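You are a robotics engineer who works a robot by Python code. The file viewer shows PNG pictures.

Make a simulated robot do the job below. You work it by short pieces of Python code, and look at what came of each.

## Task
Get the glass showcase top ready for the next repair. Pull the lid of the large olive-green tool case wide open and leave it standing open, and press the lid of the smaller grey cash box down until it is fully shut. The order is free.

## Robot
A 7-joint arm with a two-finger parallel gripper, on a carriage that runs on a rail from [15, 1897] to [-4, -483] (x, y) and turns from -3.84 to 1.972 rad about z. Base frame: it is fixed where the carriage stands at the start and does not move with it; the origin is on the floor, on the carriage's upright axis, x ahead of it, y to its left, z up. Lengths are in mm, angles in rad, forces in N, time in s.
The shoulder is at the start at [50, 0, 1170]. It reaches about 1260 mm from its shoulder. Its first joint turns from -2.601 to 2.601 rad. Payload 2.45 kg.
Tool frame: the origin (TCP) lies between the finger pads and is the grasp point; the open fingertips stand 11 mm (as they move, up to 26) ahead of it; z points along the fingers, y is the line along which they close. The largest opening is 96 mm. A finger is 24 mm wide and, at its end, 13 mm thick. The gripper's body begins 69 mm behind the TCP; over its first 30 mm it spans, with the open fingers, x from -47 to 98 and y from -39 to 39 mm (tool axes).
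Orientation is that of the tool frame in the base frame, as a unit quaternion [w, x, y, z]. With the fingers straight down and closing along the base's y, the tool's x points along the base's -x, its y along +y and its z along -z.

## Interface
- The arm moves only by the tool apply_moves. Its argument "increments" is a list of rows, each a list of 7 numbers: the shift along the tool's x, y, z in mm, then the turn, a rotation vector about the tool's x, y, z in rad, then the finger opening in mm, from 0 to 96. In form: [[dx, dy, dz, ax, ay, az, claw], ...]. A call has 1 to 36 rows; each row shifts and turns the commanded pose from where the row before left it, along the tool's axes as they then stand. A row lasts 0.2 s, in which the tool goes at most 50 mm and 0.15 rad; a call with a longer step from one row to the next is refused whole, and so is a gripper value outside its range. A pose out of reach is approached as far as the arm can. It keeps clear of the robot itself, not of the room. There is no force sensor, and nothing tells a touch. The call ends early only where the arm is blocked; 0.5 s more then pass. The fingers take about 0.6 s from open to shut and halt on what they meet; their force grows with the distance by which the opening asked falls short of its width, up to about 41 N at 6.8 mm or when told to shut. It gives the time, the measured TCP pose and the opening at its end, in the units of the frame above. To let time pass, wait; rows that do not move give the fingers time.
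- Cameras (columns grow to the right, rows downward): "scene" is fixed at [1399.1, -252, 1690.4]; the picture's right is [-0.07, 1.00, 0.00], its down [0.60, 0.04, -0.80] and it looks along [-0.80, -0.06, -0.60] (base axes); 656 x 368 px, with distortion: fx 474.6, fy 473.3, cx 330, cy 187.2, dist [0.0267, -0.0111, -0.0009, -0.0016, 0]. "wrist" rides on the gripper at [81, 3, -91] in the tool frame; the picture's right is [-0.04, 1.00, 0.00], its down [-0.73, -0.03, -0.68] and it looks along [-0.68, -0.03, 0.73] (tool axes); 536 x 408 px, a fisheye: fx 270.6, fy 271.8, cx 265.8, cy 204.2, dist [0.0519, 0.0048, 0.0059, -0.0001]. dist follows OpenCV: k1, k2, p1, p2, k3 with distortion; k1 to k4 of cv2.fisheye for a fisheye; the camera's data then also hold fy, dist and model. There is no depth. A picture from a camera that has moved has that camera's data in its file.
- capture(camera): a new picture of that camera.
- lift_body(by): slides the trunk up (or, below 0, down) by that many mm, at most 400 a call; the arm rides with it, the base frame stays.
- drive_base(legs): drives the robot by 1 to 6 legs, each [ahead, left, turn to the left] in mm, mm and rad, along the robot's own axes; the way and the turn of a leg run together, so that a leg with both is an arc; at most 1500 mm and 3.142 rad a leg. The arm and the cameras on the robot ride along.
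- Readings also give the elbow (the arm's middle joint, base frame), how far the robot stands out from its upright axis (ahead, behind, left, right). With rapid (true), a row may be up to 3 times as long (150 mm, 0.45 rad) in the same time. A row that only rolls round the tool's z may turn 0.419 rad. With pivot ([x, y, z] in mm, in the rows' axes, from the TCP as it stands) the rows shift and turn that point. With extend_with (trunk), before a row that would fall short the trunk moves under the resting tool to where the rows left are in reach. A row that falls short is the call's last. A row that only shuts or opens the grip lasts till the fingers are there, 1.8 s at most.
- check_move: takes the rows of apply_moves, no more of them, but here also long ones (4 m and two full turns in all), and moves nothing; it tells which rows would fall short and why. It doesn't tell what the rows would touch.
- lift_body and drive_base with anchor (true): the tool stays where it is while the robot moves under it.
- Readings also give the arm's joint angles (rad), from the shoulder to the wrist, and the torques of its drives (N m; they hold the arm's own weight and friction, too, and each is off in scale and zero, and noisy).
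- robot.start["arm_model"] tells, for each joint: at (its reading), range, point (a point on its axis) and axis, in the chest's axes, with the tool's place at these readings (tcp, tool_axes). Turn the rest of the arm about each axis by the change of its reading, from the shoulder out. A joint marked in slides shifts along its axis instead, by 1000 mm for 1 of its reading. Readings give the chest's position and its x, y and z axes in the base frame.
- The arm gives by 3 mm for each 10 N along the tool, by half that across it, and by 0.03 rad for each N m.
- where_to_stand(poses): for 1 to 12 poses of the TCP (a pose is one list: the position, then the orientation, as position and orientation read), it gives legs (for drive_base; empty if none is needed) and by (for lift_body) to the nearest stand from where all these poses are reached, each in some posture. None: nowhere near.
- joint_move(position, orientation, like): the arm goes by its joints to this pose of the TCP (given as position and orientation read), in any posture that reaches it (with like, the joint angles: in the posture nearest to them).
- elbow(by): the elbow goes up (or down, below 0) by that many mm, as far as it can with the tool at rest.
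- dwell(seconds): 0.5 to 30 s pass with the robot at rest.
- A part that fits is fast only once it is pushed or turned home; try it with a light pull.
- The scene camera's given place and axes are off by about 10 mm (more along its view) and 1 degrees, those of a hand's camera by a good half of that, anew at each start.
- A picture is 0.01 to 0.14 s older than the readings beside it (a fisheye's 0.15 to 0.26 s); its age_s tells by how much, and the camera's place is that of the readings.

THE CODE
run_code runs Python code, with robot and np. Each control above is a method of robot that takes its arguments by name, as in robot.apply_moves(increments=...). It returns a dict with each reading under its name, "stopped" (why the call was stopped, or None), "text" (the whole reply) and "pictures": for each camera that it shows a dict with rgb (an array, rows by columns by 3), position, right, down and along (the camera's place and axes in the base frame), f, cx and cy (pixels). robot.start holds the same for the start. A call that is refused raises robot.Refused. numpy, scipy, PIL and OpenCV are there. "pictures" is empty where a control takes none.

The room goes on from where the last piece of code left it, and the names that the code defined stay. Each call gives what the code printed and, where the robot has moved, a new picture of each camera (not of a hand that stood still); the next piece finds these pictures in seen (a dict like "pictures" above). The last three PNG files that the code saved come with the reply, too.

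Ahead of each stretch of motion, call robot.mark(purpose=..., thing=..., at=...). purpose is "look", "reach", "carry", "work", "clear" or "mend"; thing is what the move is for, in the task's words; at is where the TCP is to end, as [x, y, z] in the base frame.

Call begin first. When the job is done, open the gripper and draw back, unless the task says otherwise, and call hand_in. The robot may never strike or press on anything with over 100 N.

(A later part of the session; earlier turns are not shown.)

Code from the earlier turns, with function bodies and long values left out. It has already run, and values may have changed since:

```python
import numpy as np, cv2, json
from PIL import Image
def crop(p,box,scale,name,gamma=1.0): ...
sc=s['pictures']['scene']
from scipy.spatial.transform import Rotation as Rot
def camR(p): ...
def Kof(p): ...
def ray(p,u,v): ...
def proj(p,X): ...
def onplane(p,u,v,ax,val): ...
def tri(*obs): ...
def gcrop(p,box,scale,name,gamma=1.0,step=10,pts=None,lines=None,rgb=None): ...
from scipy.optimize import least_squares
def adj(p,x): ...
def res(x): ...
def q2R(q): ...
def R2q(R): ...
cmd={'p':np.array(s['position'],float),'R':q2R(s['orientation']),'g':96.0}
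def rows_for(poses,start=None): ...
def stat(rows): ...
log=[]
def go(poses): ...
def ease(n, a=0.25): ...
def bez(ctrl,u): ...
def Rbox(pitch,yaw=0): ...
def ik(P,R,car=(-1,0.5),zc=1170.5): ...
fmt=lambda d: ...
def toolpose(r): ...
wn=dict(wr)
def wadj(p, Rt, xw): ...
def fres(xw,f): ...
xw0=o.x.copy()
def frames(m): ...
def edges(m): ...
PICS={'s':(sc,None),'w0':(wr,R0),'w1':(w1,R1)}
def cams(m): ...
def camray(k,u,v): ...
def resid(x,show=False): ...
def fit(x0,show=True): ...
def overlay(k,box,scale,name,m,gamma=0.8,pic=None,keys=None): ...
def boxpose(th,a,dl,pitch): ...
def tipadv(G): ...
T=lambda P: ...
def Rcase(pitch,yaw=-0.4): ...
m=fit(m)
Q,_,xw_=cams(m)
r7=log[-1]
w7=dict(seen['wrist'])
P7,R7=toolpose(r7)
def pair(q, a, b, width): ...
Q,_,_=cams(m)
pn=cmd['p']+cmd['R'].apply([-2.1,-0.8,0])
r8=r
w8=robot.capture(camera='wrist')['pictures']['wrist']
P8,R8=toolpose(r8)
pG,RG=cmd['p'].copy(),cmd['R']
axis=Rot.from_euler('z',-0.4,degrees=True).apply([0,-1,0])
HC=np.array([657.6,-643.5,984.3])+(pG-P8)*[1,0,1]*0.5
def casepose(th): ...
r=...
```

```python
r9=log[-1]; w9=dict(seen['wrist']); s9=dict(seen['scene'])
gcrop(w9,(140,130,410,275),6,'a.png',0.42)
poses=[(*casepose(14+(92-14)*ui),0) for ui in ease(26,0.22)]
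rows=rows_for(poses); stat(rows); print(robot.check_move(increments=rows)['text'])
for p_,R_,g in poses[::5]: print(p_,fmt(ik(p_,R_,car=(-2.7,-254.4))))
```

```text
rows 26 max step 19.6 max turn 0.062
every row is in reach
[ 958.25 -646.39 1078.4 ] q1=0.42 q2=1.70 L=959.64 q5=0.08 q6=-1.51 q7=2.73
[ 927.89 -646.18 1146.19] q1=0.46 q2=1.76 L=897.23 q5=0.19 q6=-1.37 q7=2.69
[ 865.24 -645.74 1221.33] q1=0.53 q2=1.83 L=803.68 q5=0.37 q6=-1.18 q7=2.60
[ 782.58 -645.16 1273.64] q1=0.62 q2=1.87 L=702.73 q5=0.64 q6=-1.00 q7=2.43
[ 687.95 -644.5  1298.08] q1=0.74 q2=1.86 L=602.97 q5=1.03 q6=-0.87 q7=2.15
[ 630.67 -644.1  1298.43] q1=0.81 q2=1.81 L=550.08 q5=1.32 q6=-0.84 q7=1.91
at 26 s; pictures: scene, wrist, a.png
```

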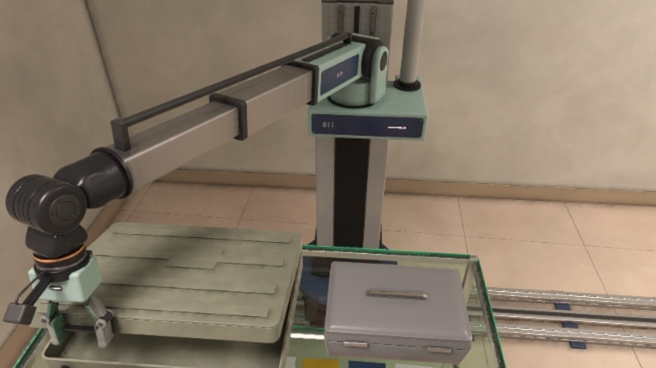

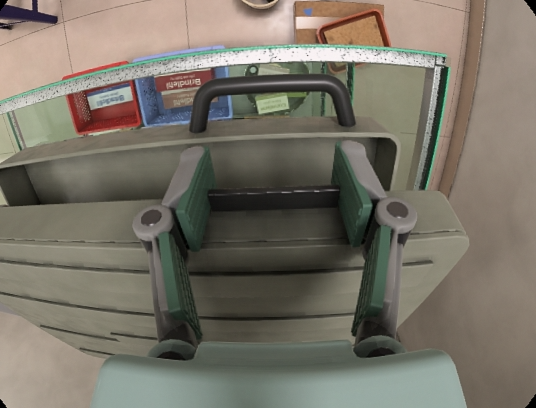

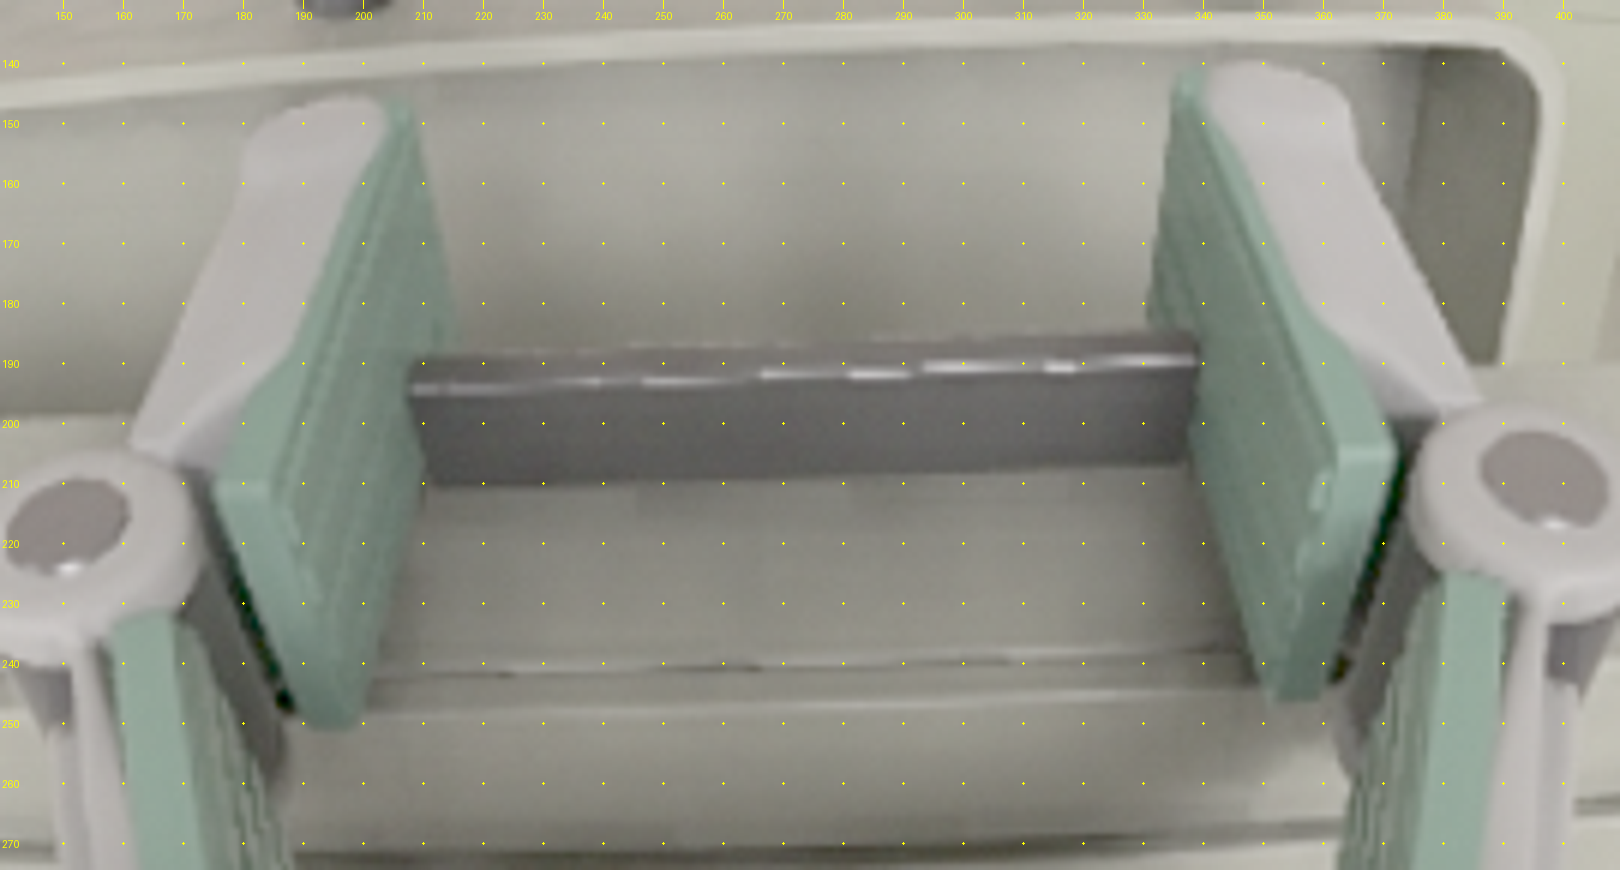

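```python
r=go(poses)
```

```text
rows 26 max step 19.6 max turn 0.062
time: 31.5
position: [627.6, -641.1, 1304.2]
orientation: [0.005, 0.71, -0.004, 0.704]
finger_gap: 59.0
joint angles: [0.81, 1.82, 0.044, 0.044, 1.325, -0.833, 1.918]
joint torques: [0.88, 13.35, 10.02, 8.07, -0.63, 0.2, 0.07]
elbow: [343.4, -567.0, 1282.0]
joints allow a turn about the tool's z of: [1.047, -4.887]
trunk travel left (down, up): [-675.0, 35.0]
robot x, y, heading: [-1.8, -257.4, -0.002]
stands out: [655.0, 267.0, 2361.0, 440.0]
chest position: [-2.7, -254.0, 1170.0]
chest axes: [[1.0, -0.0038, 0.0006], [0.0038, 1.0, -0.0005], [-0.0006, 0.0005, 1.0]]
stopped None
pos err [-3.07  3.    5.77] rot err mrad [-1.56 -8.96 -5.74]
at 31 s; pictures: scene, wrist
```

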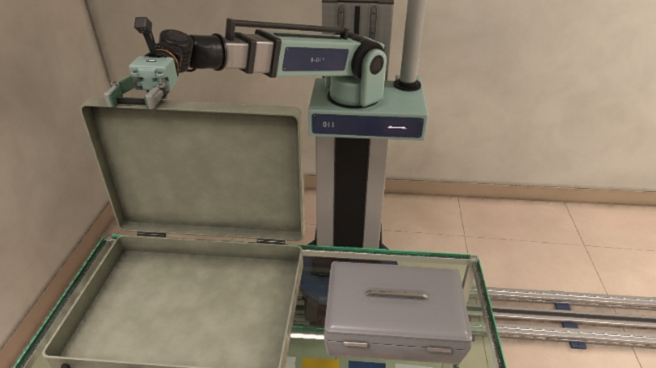

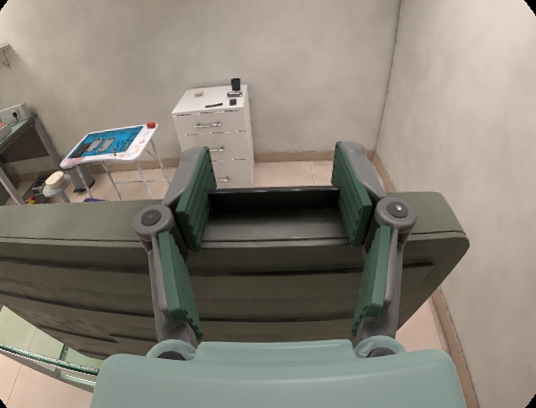

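```python
r10=log[-1]; w10=dict(seen['wrist']); s10=dict(seen['scene']); P10,R10=toolpose(r10)
Q,_,_=cams(m); E=edges(m)
Ls=[proj(Q['s'],a+(b-a)*np.linspace(0,1,20)[:,None]) for n,(a,b) in E.items() if n[:2]=='cs']
gcrop(s10,(20,80,330,368),5,'a.png',0.7,step=20,lines=Ls)
gcrop(w10,(140,130,410,275),6,'b.png',0.42)
print('barrels',[onplane(Q['s'],*uv,2,984.5) for uv in [(152,234.5),(271,241.5)]])
```

```text
barrels [array([ 649.2 , -668.46,  984.5 ]), array([ 653.69, -409.18,  984.5 ])]
at 31 s; pictures: a.png, b.png
```

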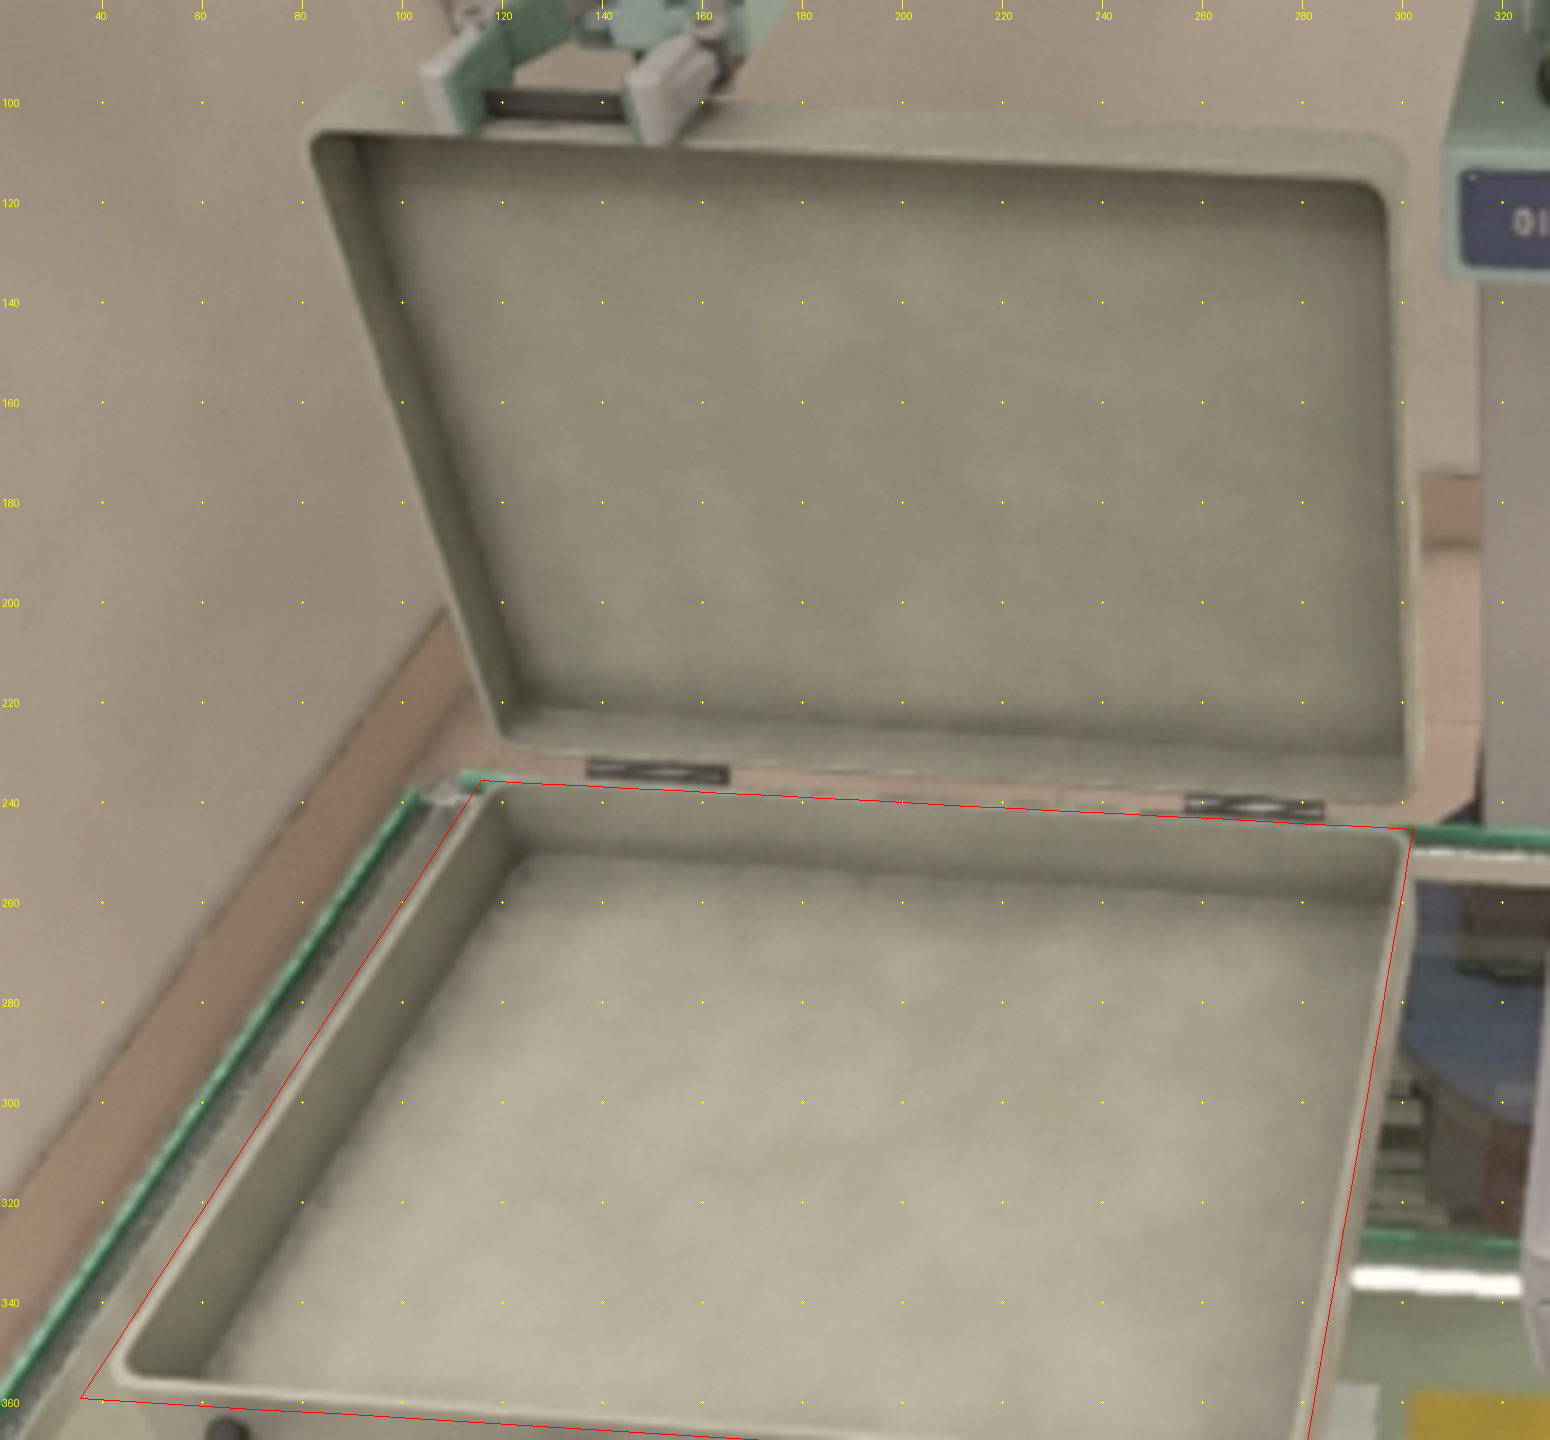

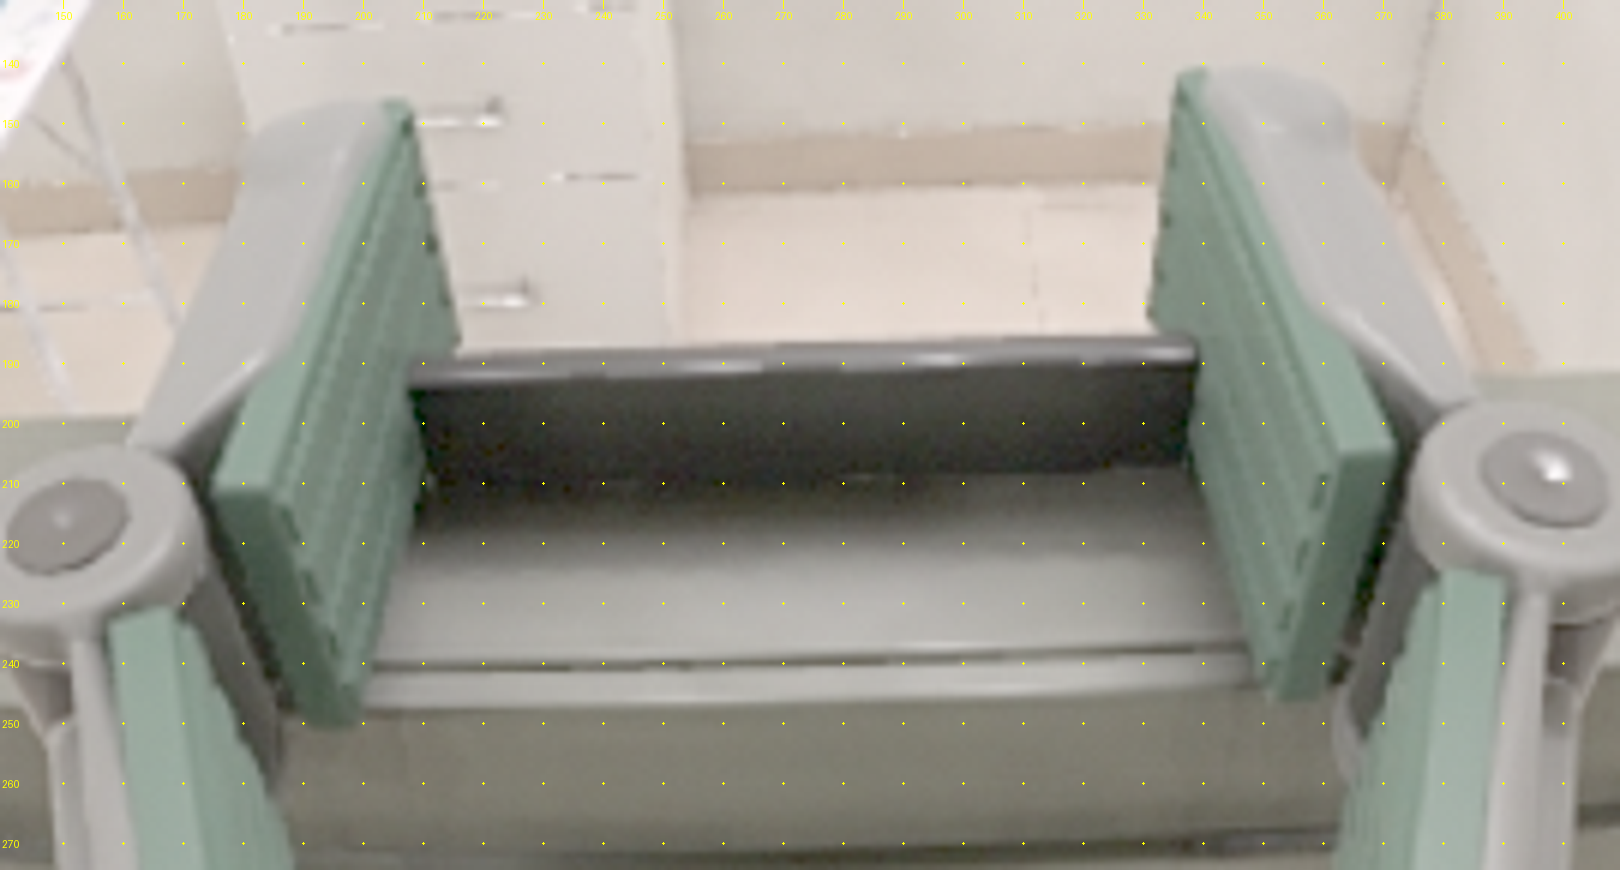

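```python
def stack(pics,box,scale,name,gamma=0.7,step=10):
    ims=[]
    for p in pics:
        gcrop(p,box,scale,'/tmp/t.png',gamma,step=step); ims.append(np.array(Image.open('/tmp/t.png')))
    Image.fromarray(np.concatenate(ims,0)).save(name)
stack([sc,s9,s10],(25,335,175,368),11,'a.png')
stack([sc,s9,s10],(200,325,330,368),10,'b.png')
stack([sc,s9,s10],(95,222,315,268),8,'c.png')
```

```text
at 31 s; pictures: b.png, t.png, c.png
```

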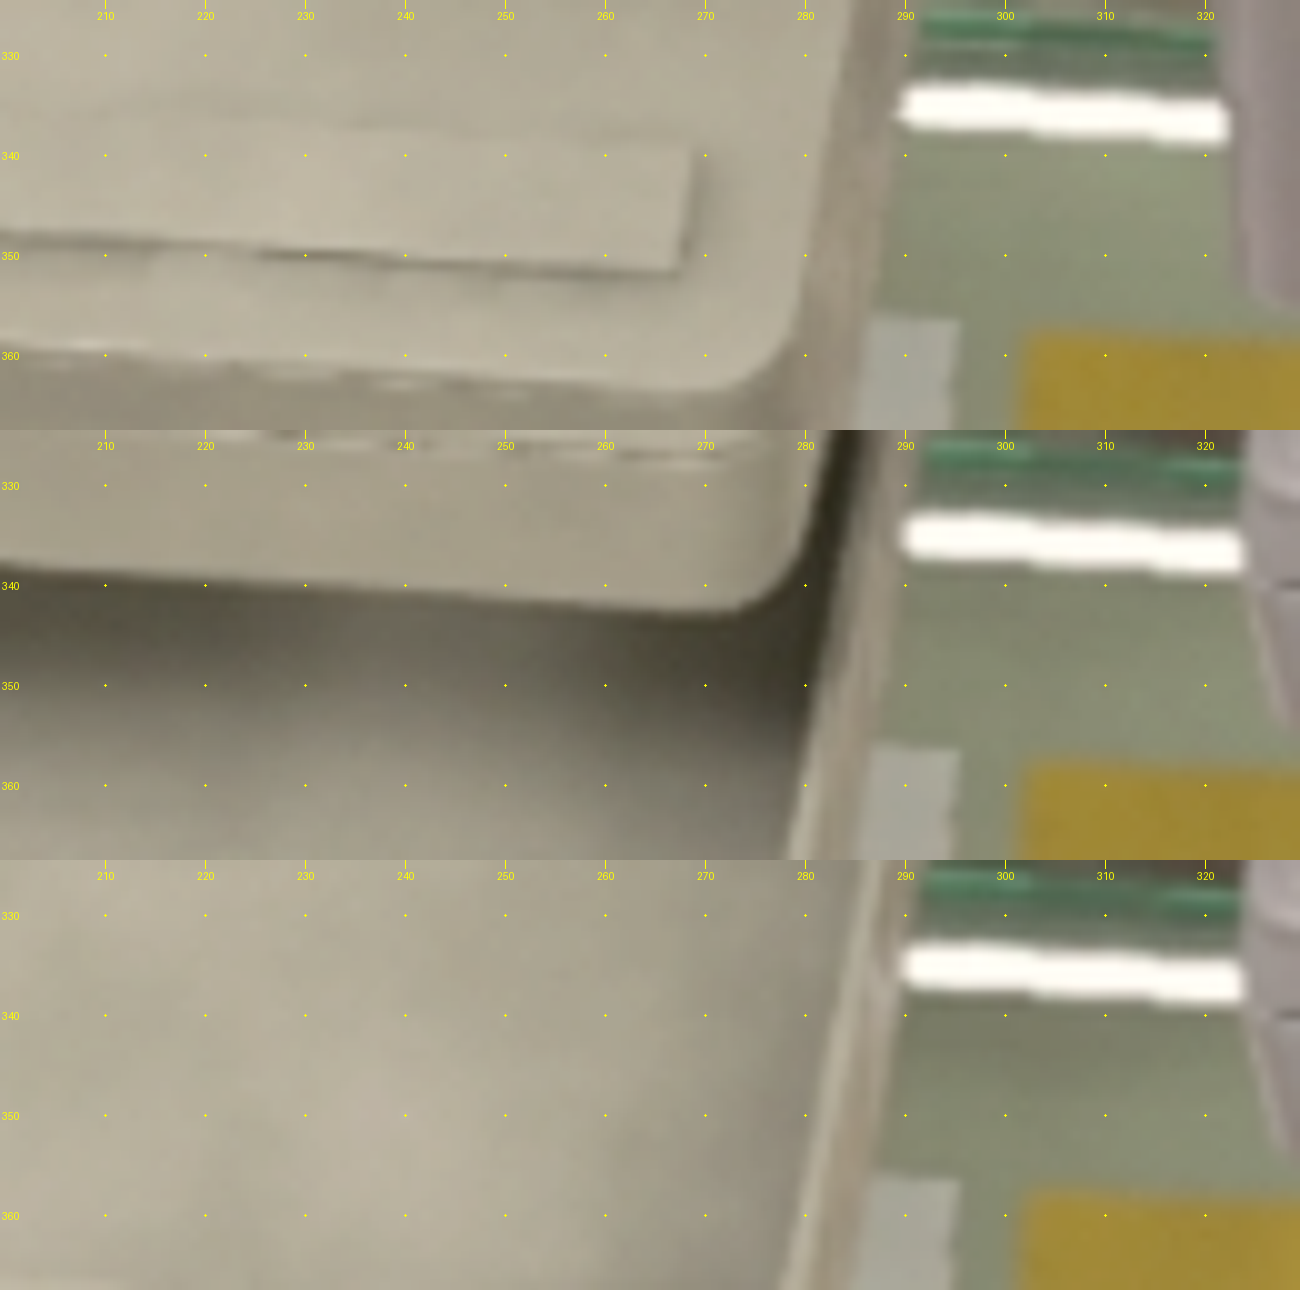

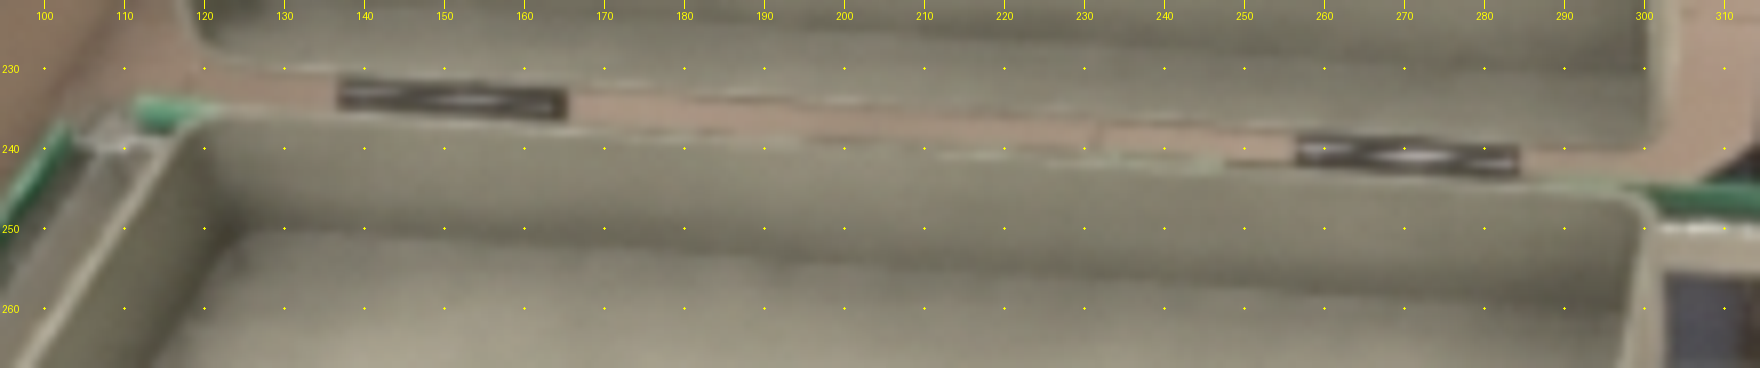

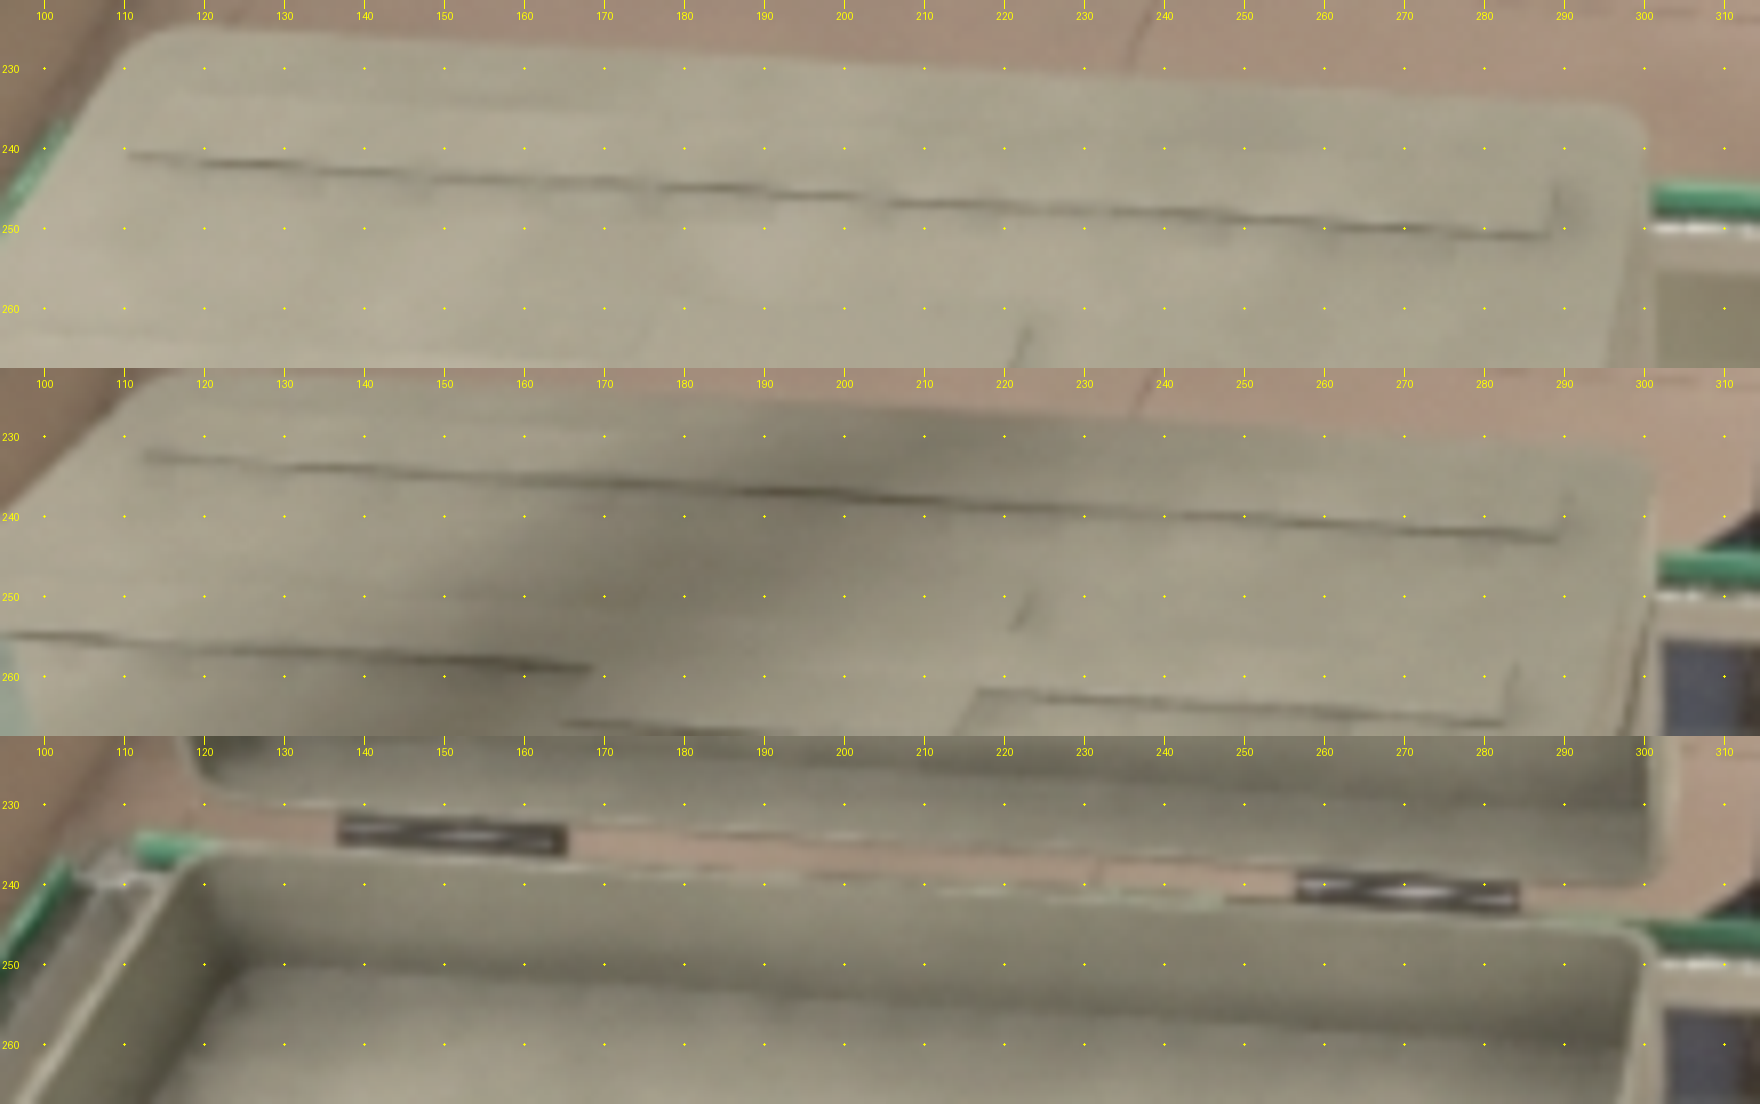

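View /workdir/runs/start0/a.png

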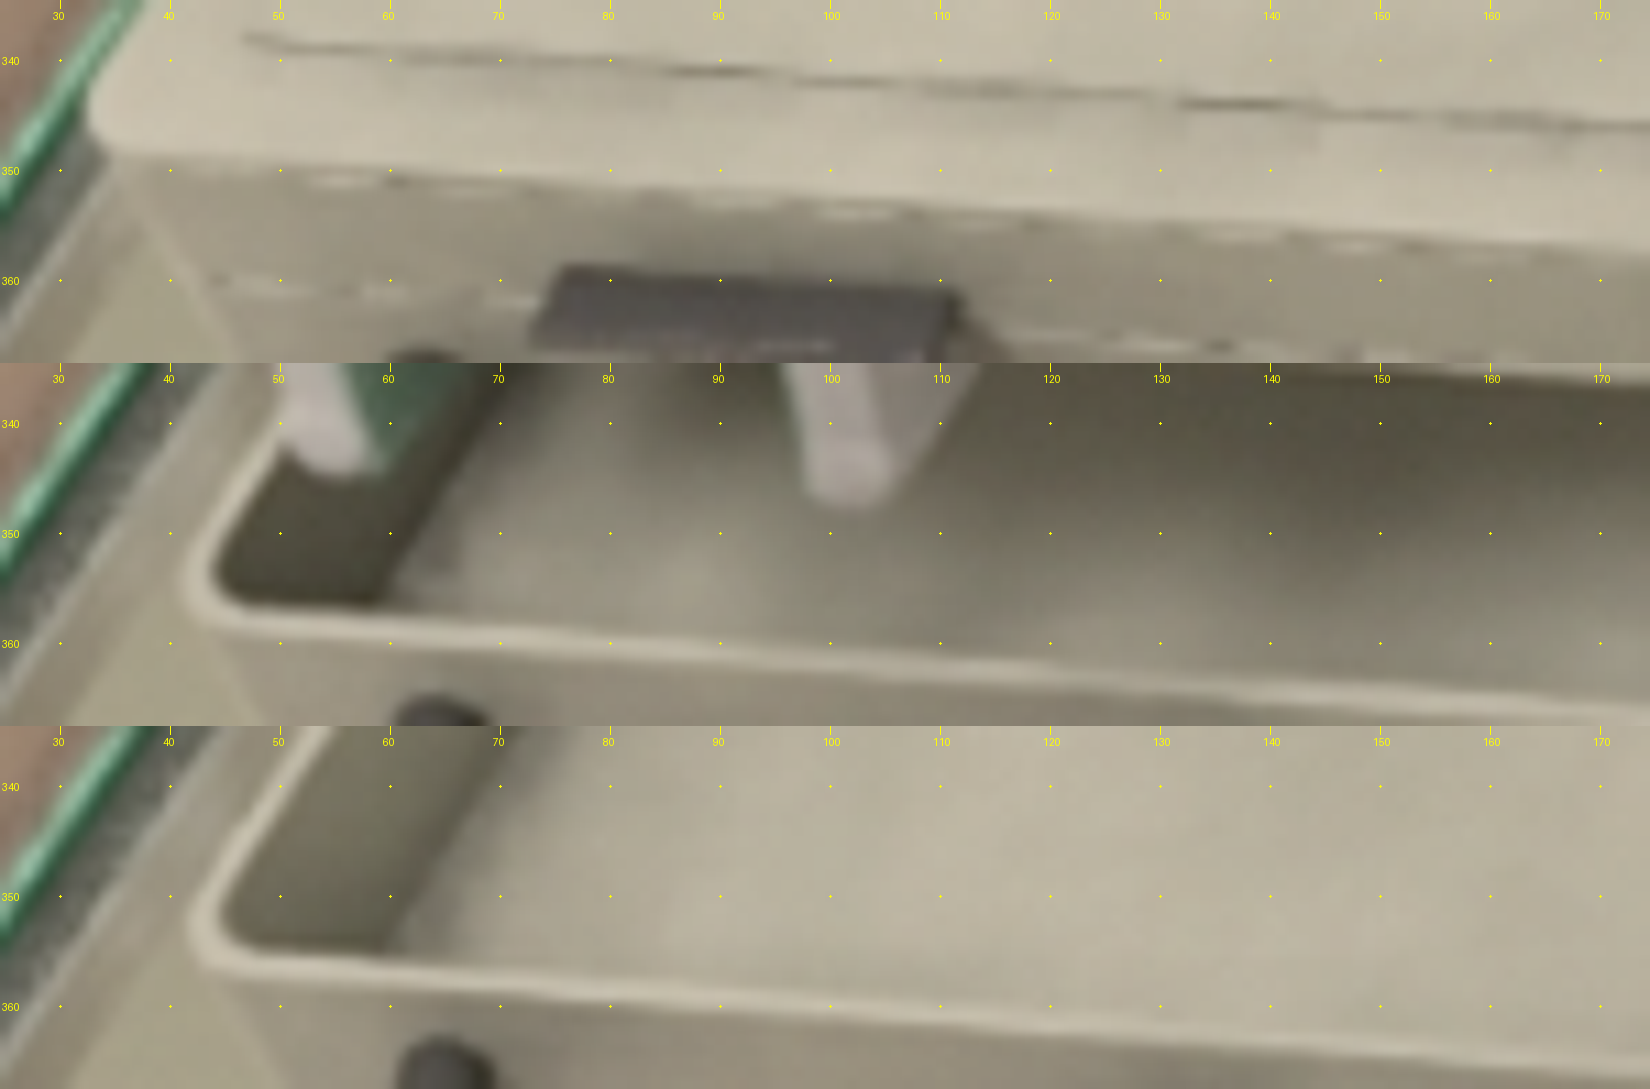

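```python
HC2=np.array([649.,-641,984.5]); pA=cmd['p']+np.array([-2.0,1.0,5.0]); RA=cmd['R']; p_old=cmd['p'].copy()
def casepose2(th):
    Rr=Rot.from_rotvec(axis*np.radians(th-92)); return HC2+Rr.apply(pA-HC2),Rr*RA
u=ease(5,0.45)
poses=[(casepose2(92+6.5*ui)[0]+(p_old-pA)*max(0,1-2*ui),casepose2(92+6.5*ui)[1],0) for ui in u]
r=go(poses)
s11=robot.capture(camera='scene')['pictures']['scene']
def stack(pics,box,scale,name,gamma=0.7,step=10):
    ims=[]
    for p in pics:
        gcrop(p,box,scale,name,gamma,step=step); ims.append(np.array(Image.open(name)))
    Image.fromarray(np.concatenate(ims,0)).save(name)
stack([s10,s11],(25,335,175,368),11,'a.png')
```

```text
rows 5 max step 11.3 max turn 0.034
time: 32.9
position: [591.4, -640.6, 1300.8]
orientation: [0.005, 0.671, -0.003, 0.741]
finger_gap: 59.0
joint angles: [0.859, 1.782, 0.028, 0.028, 1.517, -0.846, 1.763]
joint torques: [-1.45, 20.56, 8.5, 6.3, 1.07, 0.09, 0.12]
elbow: [314.8, -563.2, 1256.7]
joints allow a turn about the tool's z of: [1.222, -4.712]
trunk travel left (down, up): [-675.0, 35.0]
robot x, y, heading: [-1.8, -257.4, -0.002]
stands out: [620.0, 267.0, 2361.0, 440.0]
chest position: [-2.0, -254.2, 1170.1]
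chest axes: [[1.0, -0.0039, -0.0001], [0.0039, 1.0, 0.0002], [0.0001, -0.0002, 1.0]]
stopped None
pos err [-1.29  2.25  1.72] rot err mrad [-2.29 -3.07 -4.46]
at 33 s; pictures: scene, wrist, a.png
```

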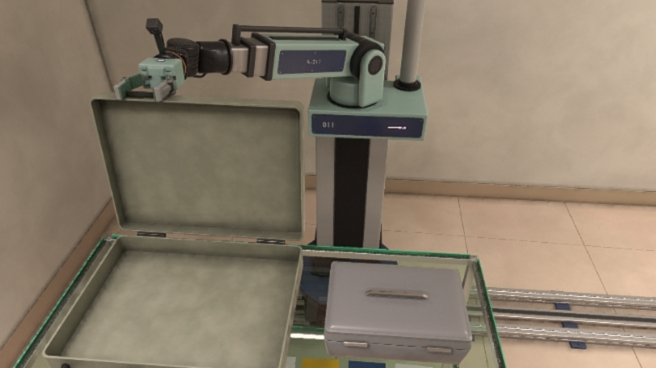

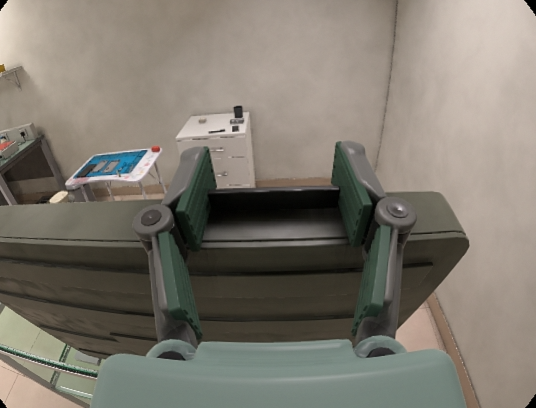

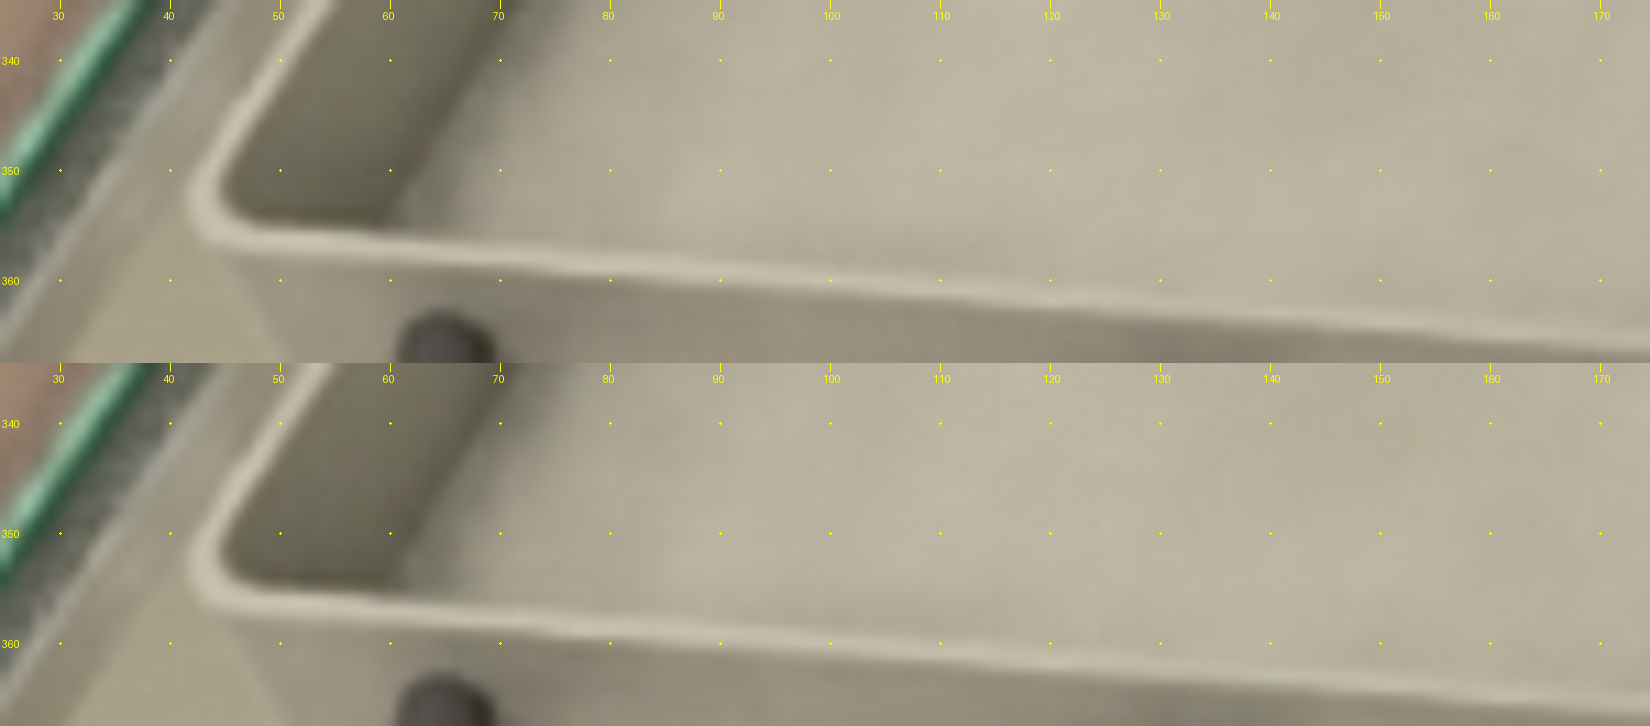

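```python
u=ease(5,0.45)
poses=[(casepose2(98.5+5.3*ui)[0]+np.array([0,0,1.0])*ui,casepose2(98.5+5.3*ui)[1],0) for ui in u]
r=go(poses)
s12=robot.capture(camera='scene')['pictures']['scene']
stack([s11,s12],(25,335,175,368),11,'a.png')
```

```text
rows 5 max step 8.7 max turn 0.027
time: 34.3
position: [563.6, -639.9, 1295.2]
orientation: [0.007, 0.639, -0.004, 0.77]
finger_gap: 59.0
joint angles: [0.897, 1.742, 0.017, 0.017, 1.672, -0.869, 1.635]
joint torques: [0.48, 17.12, 6.72, 5.2, 0.51, 0.02, 0.17]
elbow: [288.7, -559.8, 1237.8]
joints allow a turn about the tool's z of: [1.396, -4.538]
trunk travel left (down, up): [-675.0, 35.0]
robot x, y, heading: [-1.8, -257.4, -0.002]
stands out: [593.0, 267.0, 2361.0, 440.0]
chest position: [-2.1, -253.9, 1170.2]
chest axes: [[1.0, -0.0038, 0.0], [0.0038, 1.0, -0.0001], [0.0, 0.0001, 1.0]]
stopped None
pos err [-0.28  2.75  1.66] rot err mrad [-2.75  3.09 -8.9 ]
at 34 s; pictures: scene, wrist, a.png
```

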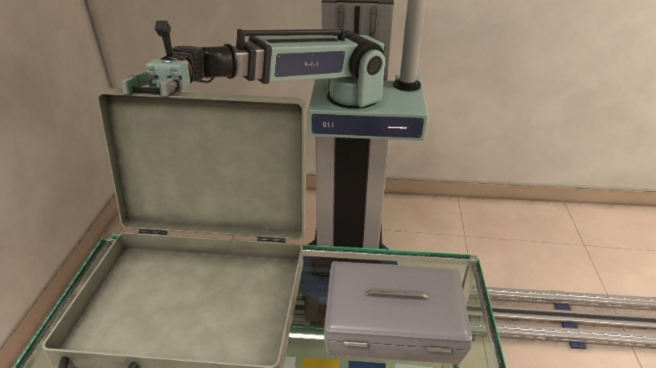

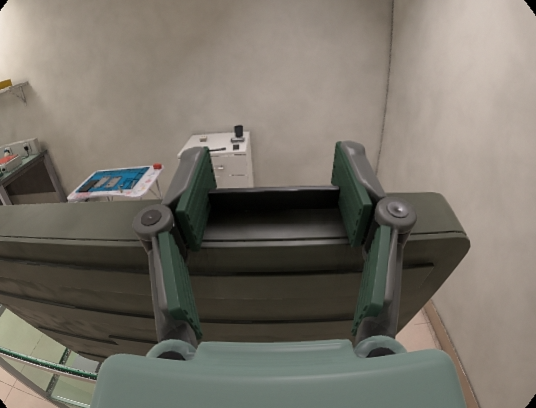

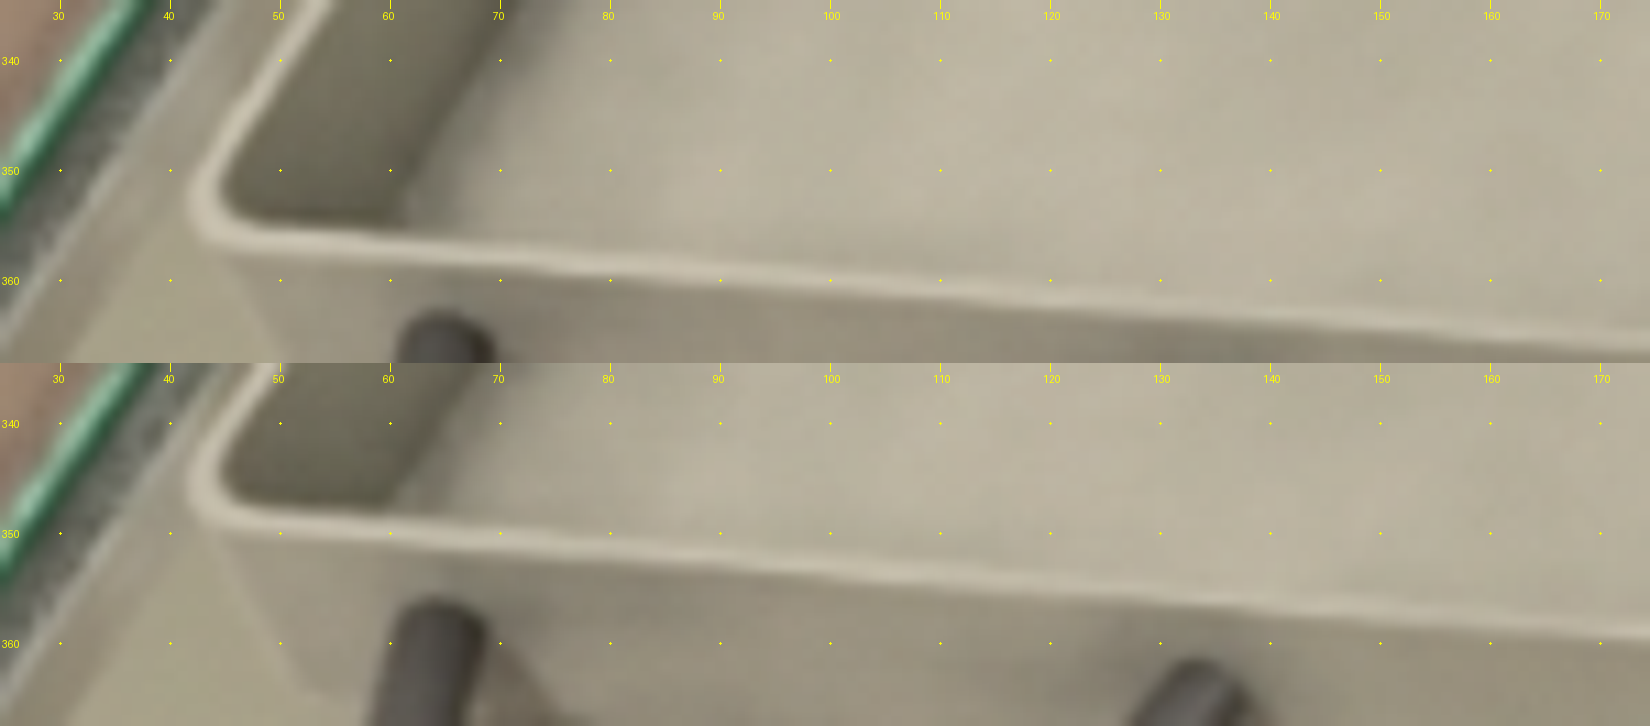

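```python
r12=log[-1]; P12,R12=toolpose(r12); P11,R11=toolpose(log[-2])
def shift(a,b,box,rng=12):
    A=cv2.cvtColor(a['rgb'],cv2.COLOR_RGB2GRAY).astype(np.float32); Bm=cv2.cvtColor(b['rgb'],cv2.COLOR_RGB2GRAY).astype(np.float32)
    up=lambda im:cv2.resize(im,None,fx=5,fy=5,interpolation=cv2.INTER_CUBIC)
    A=up(A);Bm=up(Bm); x0,y0,x1,y1=[5*v for v in box]; k=5*rng
    X0,Y0=max(0,x0-k),max(0,y0-k); res=cv2.matchTemplate(Bm[Y0:y1+k,X0:x1+k],A[y0:y1,x0:x1],cv2.TM_CCOEFF_NORMED)
    _,mx,_,loc=cv2.minMaxLoc(res); return np.array([(loc[0]+X0-x0)/5,(loc[1]+Y0-y0)/5]),round(mx,2)
feats={'corner':((42,347,56,361),(46,354),984.5),'handle':((57,360,72,368),(65,366),966),'barL':((133,230,170,238),(151,234),984.5),'barR':((253,237,288,245),(270,241),984.5),'floorL':((116,244,132,258),(123,250),941)}
Q,_,_=cams(m)
def bodyfit(sa,sb):
    obs=[]
    for n,(box,uv,z) in feats.items():
        d,c=shift(sa,sb,box); X=onplane(Q['s'],*uv,2,z); obs.append((X,d)); print(n,X,d,c)
    piv=np.array([655,-543,937.])
    def f(x):
        R=Rot.from_euler('z',x[3],degrees=True)*Rot.from_rotvec(axis*np.radians(x[2]))
        return np.concatenate([proj(Q['s'],piv+R.apply(X-piv)+[x[0],x[1],0])[0]-proj(Q['s'],X)[0]-d for X,d in obs])
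    o=least_squares(f,[0,0,0,0]); print('dx,dy,tip,yaw',o.x,'res',o.fun); return o.x
bf=bodyfit(s11,s12)
print(P11,P12)
stack([s11,s12],(95,215,315,268),8,'a.png')
```

```text
corner [ 947.66 -734.41  984.5 ] [ 0.  -7.2] 0.99
handle [ 956.04 -704.14  966.  ] [-0.6 -7. ] 1.0
barL [ 647.78 -671.17  984.5 ] [ 1.4 -2.4] 0.96
barR [ 652.29 -411.56  984.5 ] [ 1.  -1.8] 0.76
floorL [ 656.91 -739.86  941.  ] [ 1.  -2.6] 0.98
dx,dy,tip,yaw [-5.68  0.06  1.46 -0.47] res [-0.09 -0.06  0.14  0.03  0.03  0.01 -0.5  -0.01  0.41  0.24]
[ 591.4 -640.6 1300.8] [ 563.6 -639.9 1295.2]
at 34 s; pictures: a.png
```

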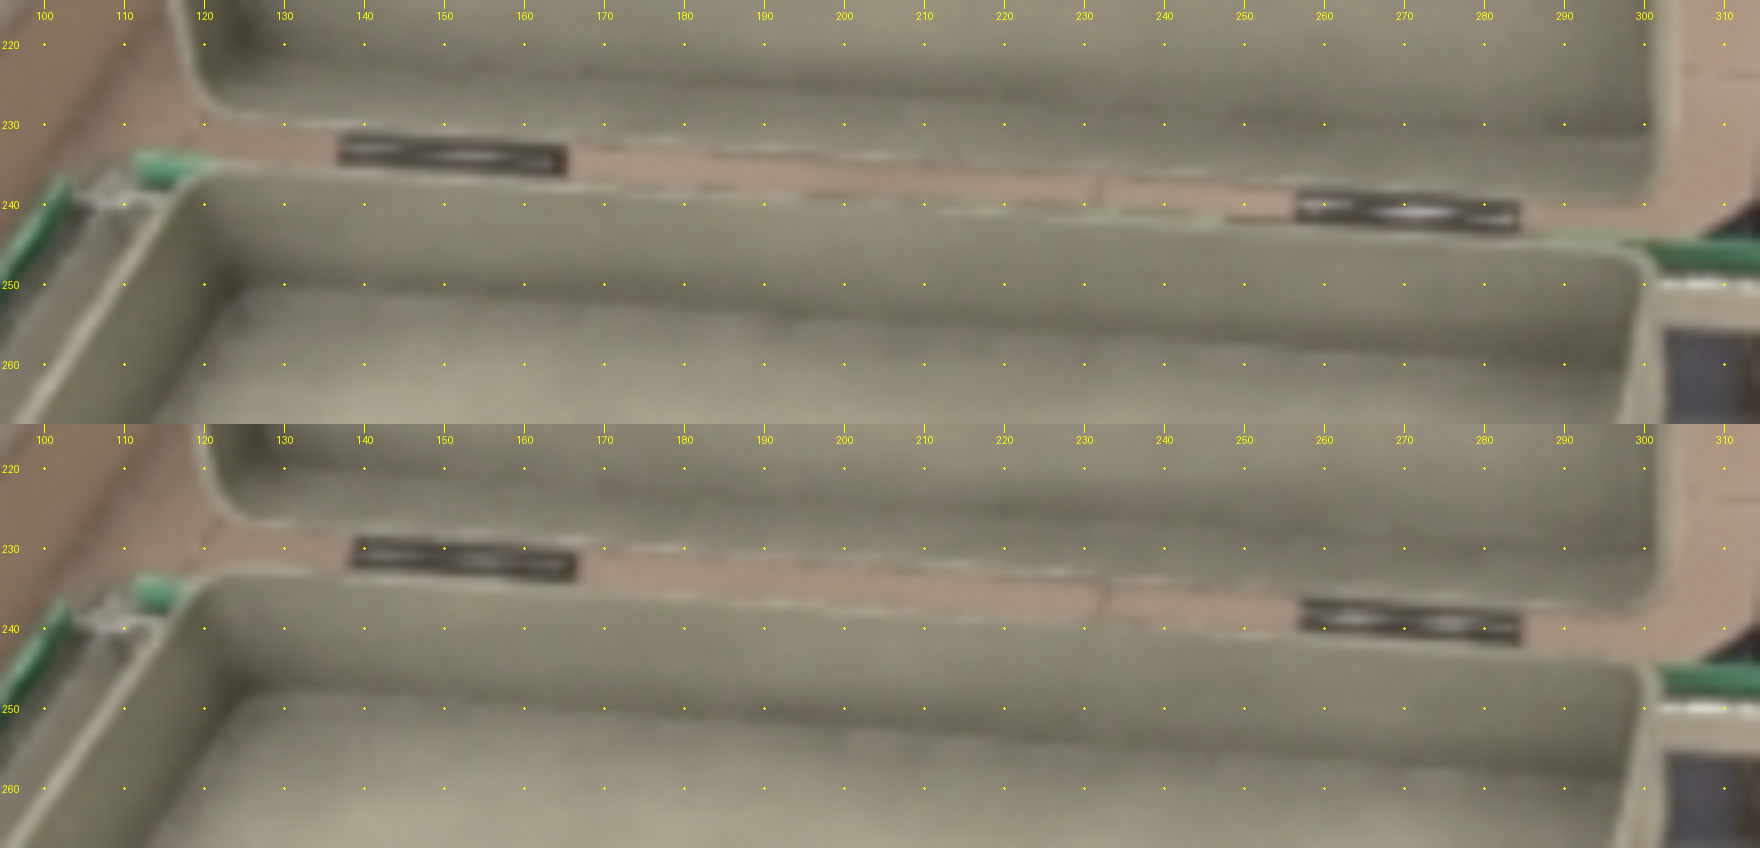

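```python
piv=np.array([649.,-641,937]); p0,R0_=cmd['p'].copy(),cmd['R']
def back(a):
    Rr=Rot.from_rotvec(-axis*np.radians(a)); return piv+Rr.apply(p0-piv),Rr*R0_
robot.mark(purpose='mend',thing='olive-green tool case',at=[float(x) for x in back(1.8)[0]])
r=go([(*back(1.8*ui),0) for ui in ease(4,0.45)])
s13=robot.capture(camera='scene')['pictures']['scene']
bf=bodyfit(s11,s13)
```

```text
rows 4 max step 4.0 max turn 0.011
time: 35.2
position: [573.3, -639.7, 1297.1]
orientation: [0.007, 0.648, -0.004, 0.761]
finger_gap: 59.0
joint angles: [0.885, 1.756, 0.021, 0.021, 1.623, -0.859, 1.677]
joint torques: [-0.05, 20.31, 9.69, 7.71, 1.41, 0.34, -0.04]
elbow: [299.2, -562.4, 1242.5]
joints allow a turn about the tool's z of: [1.222, -4.712]
trunk travel left (down, up): [-675.0, 35.0]
robot x, y, heading: [-1.8, -257.4, -0.002]
stands out: [602.0, 267.0, 2361.0, 440.0]
chest position: [-1.9, -253.9, 1170.0]
chest axes: [[1.0, -0.0039, -0.0002], [0.0039, 1.0, -0.0001], [0.0002, 0.0001, 1.0]]
stopped None
pos err [-1.82  3.03  1.07] rot err mrad [-3.02 -2.96 -8.87]
corner [ 947.66 -734.41  984.5 ] [ 1.  -3.8] 1.0
handle [ 956.04 -704.14  966.  ] [ 0.6 -3.6] 0.99
barL [ 647.78 -671.17  984.5 ] [ 0.8 -2.2] 0.92
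barR [ 652.29 -411.56  984.5 ] [ 0.  -1.6] 0.9
floorL [ 656.91 -739.86  941.  ] [ 1.4 -2.6] 0.98
dx,dy,tip,yaw [-6.4  -0.72 -0.32 -0.54] res [-0.07  0.1   0.05 -0.09  0.15 -0.09  0.05  0.02 -0.17 -0.  ]
at 35 s; pictures: scene, wrist
```

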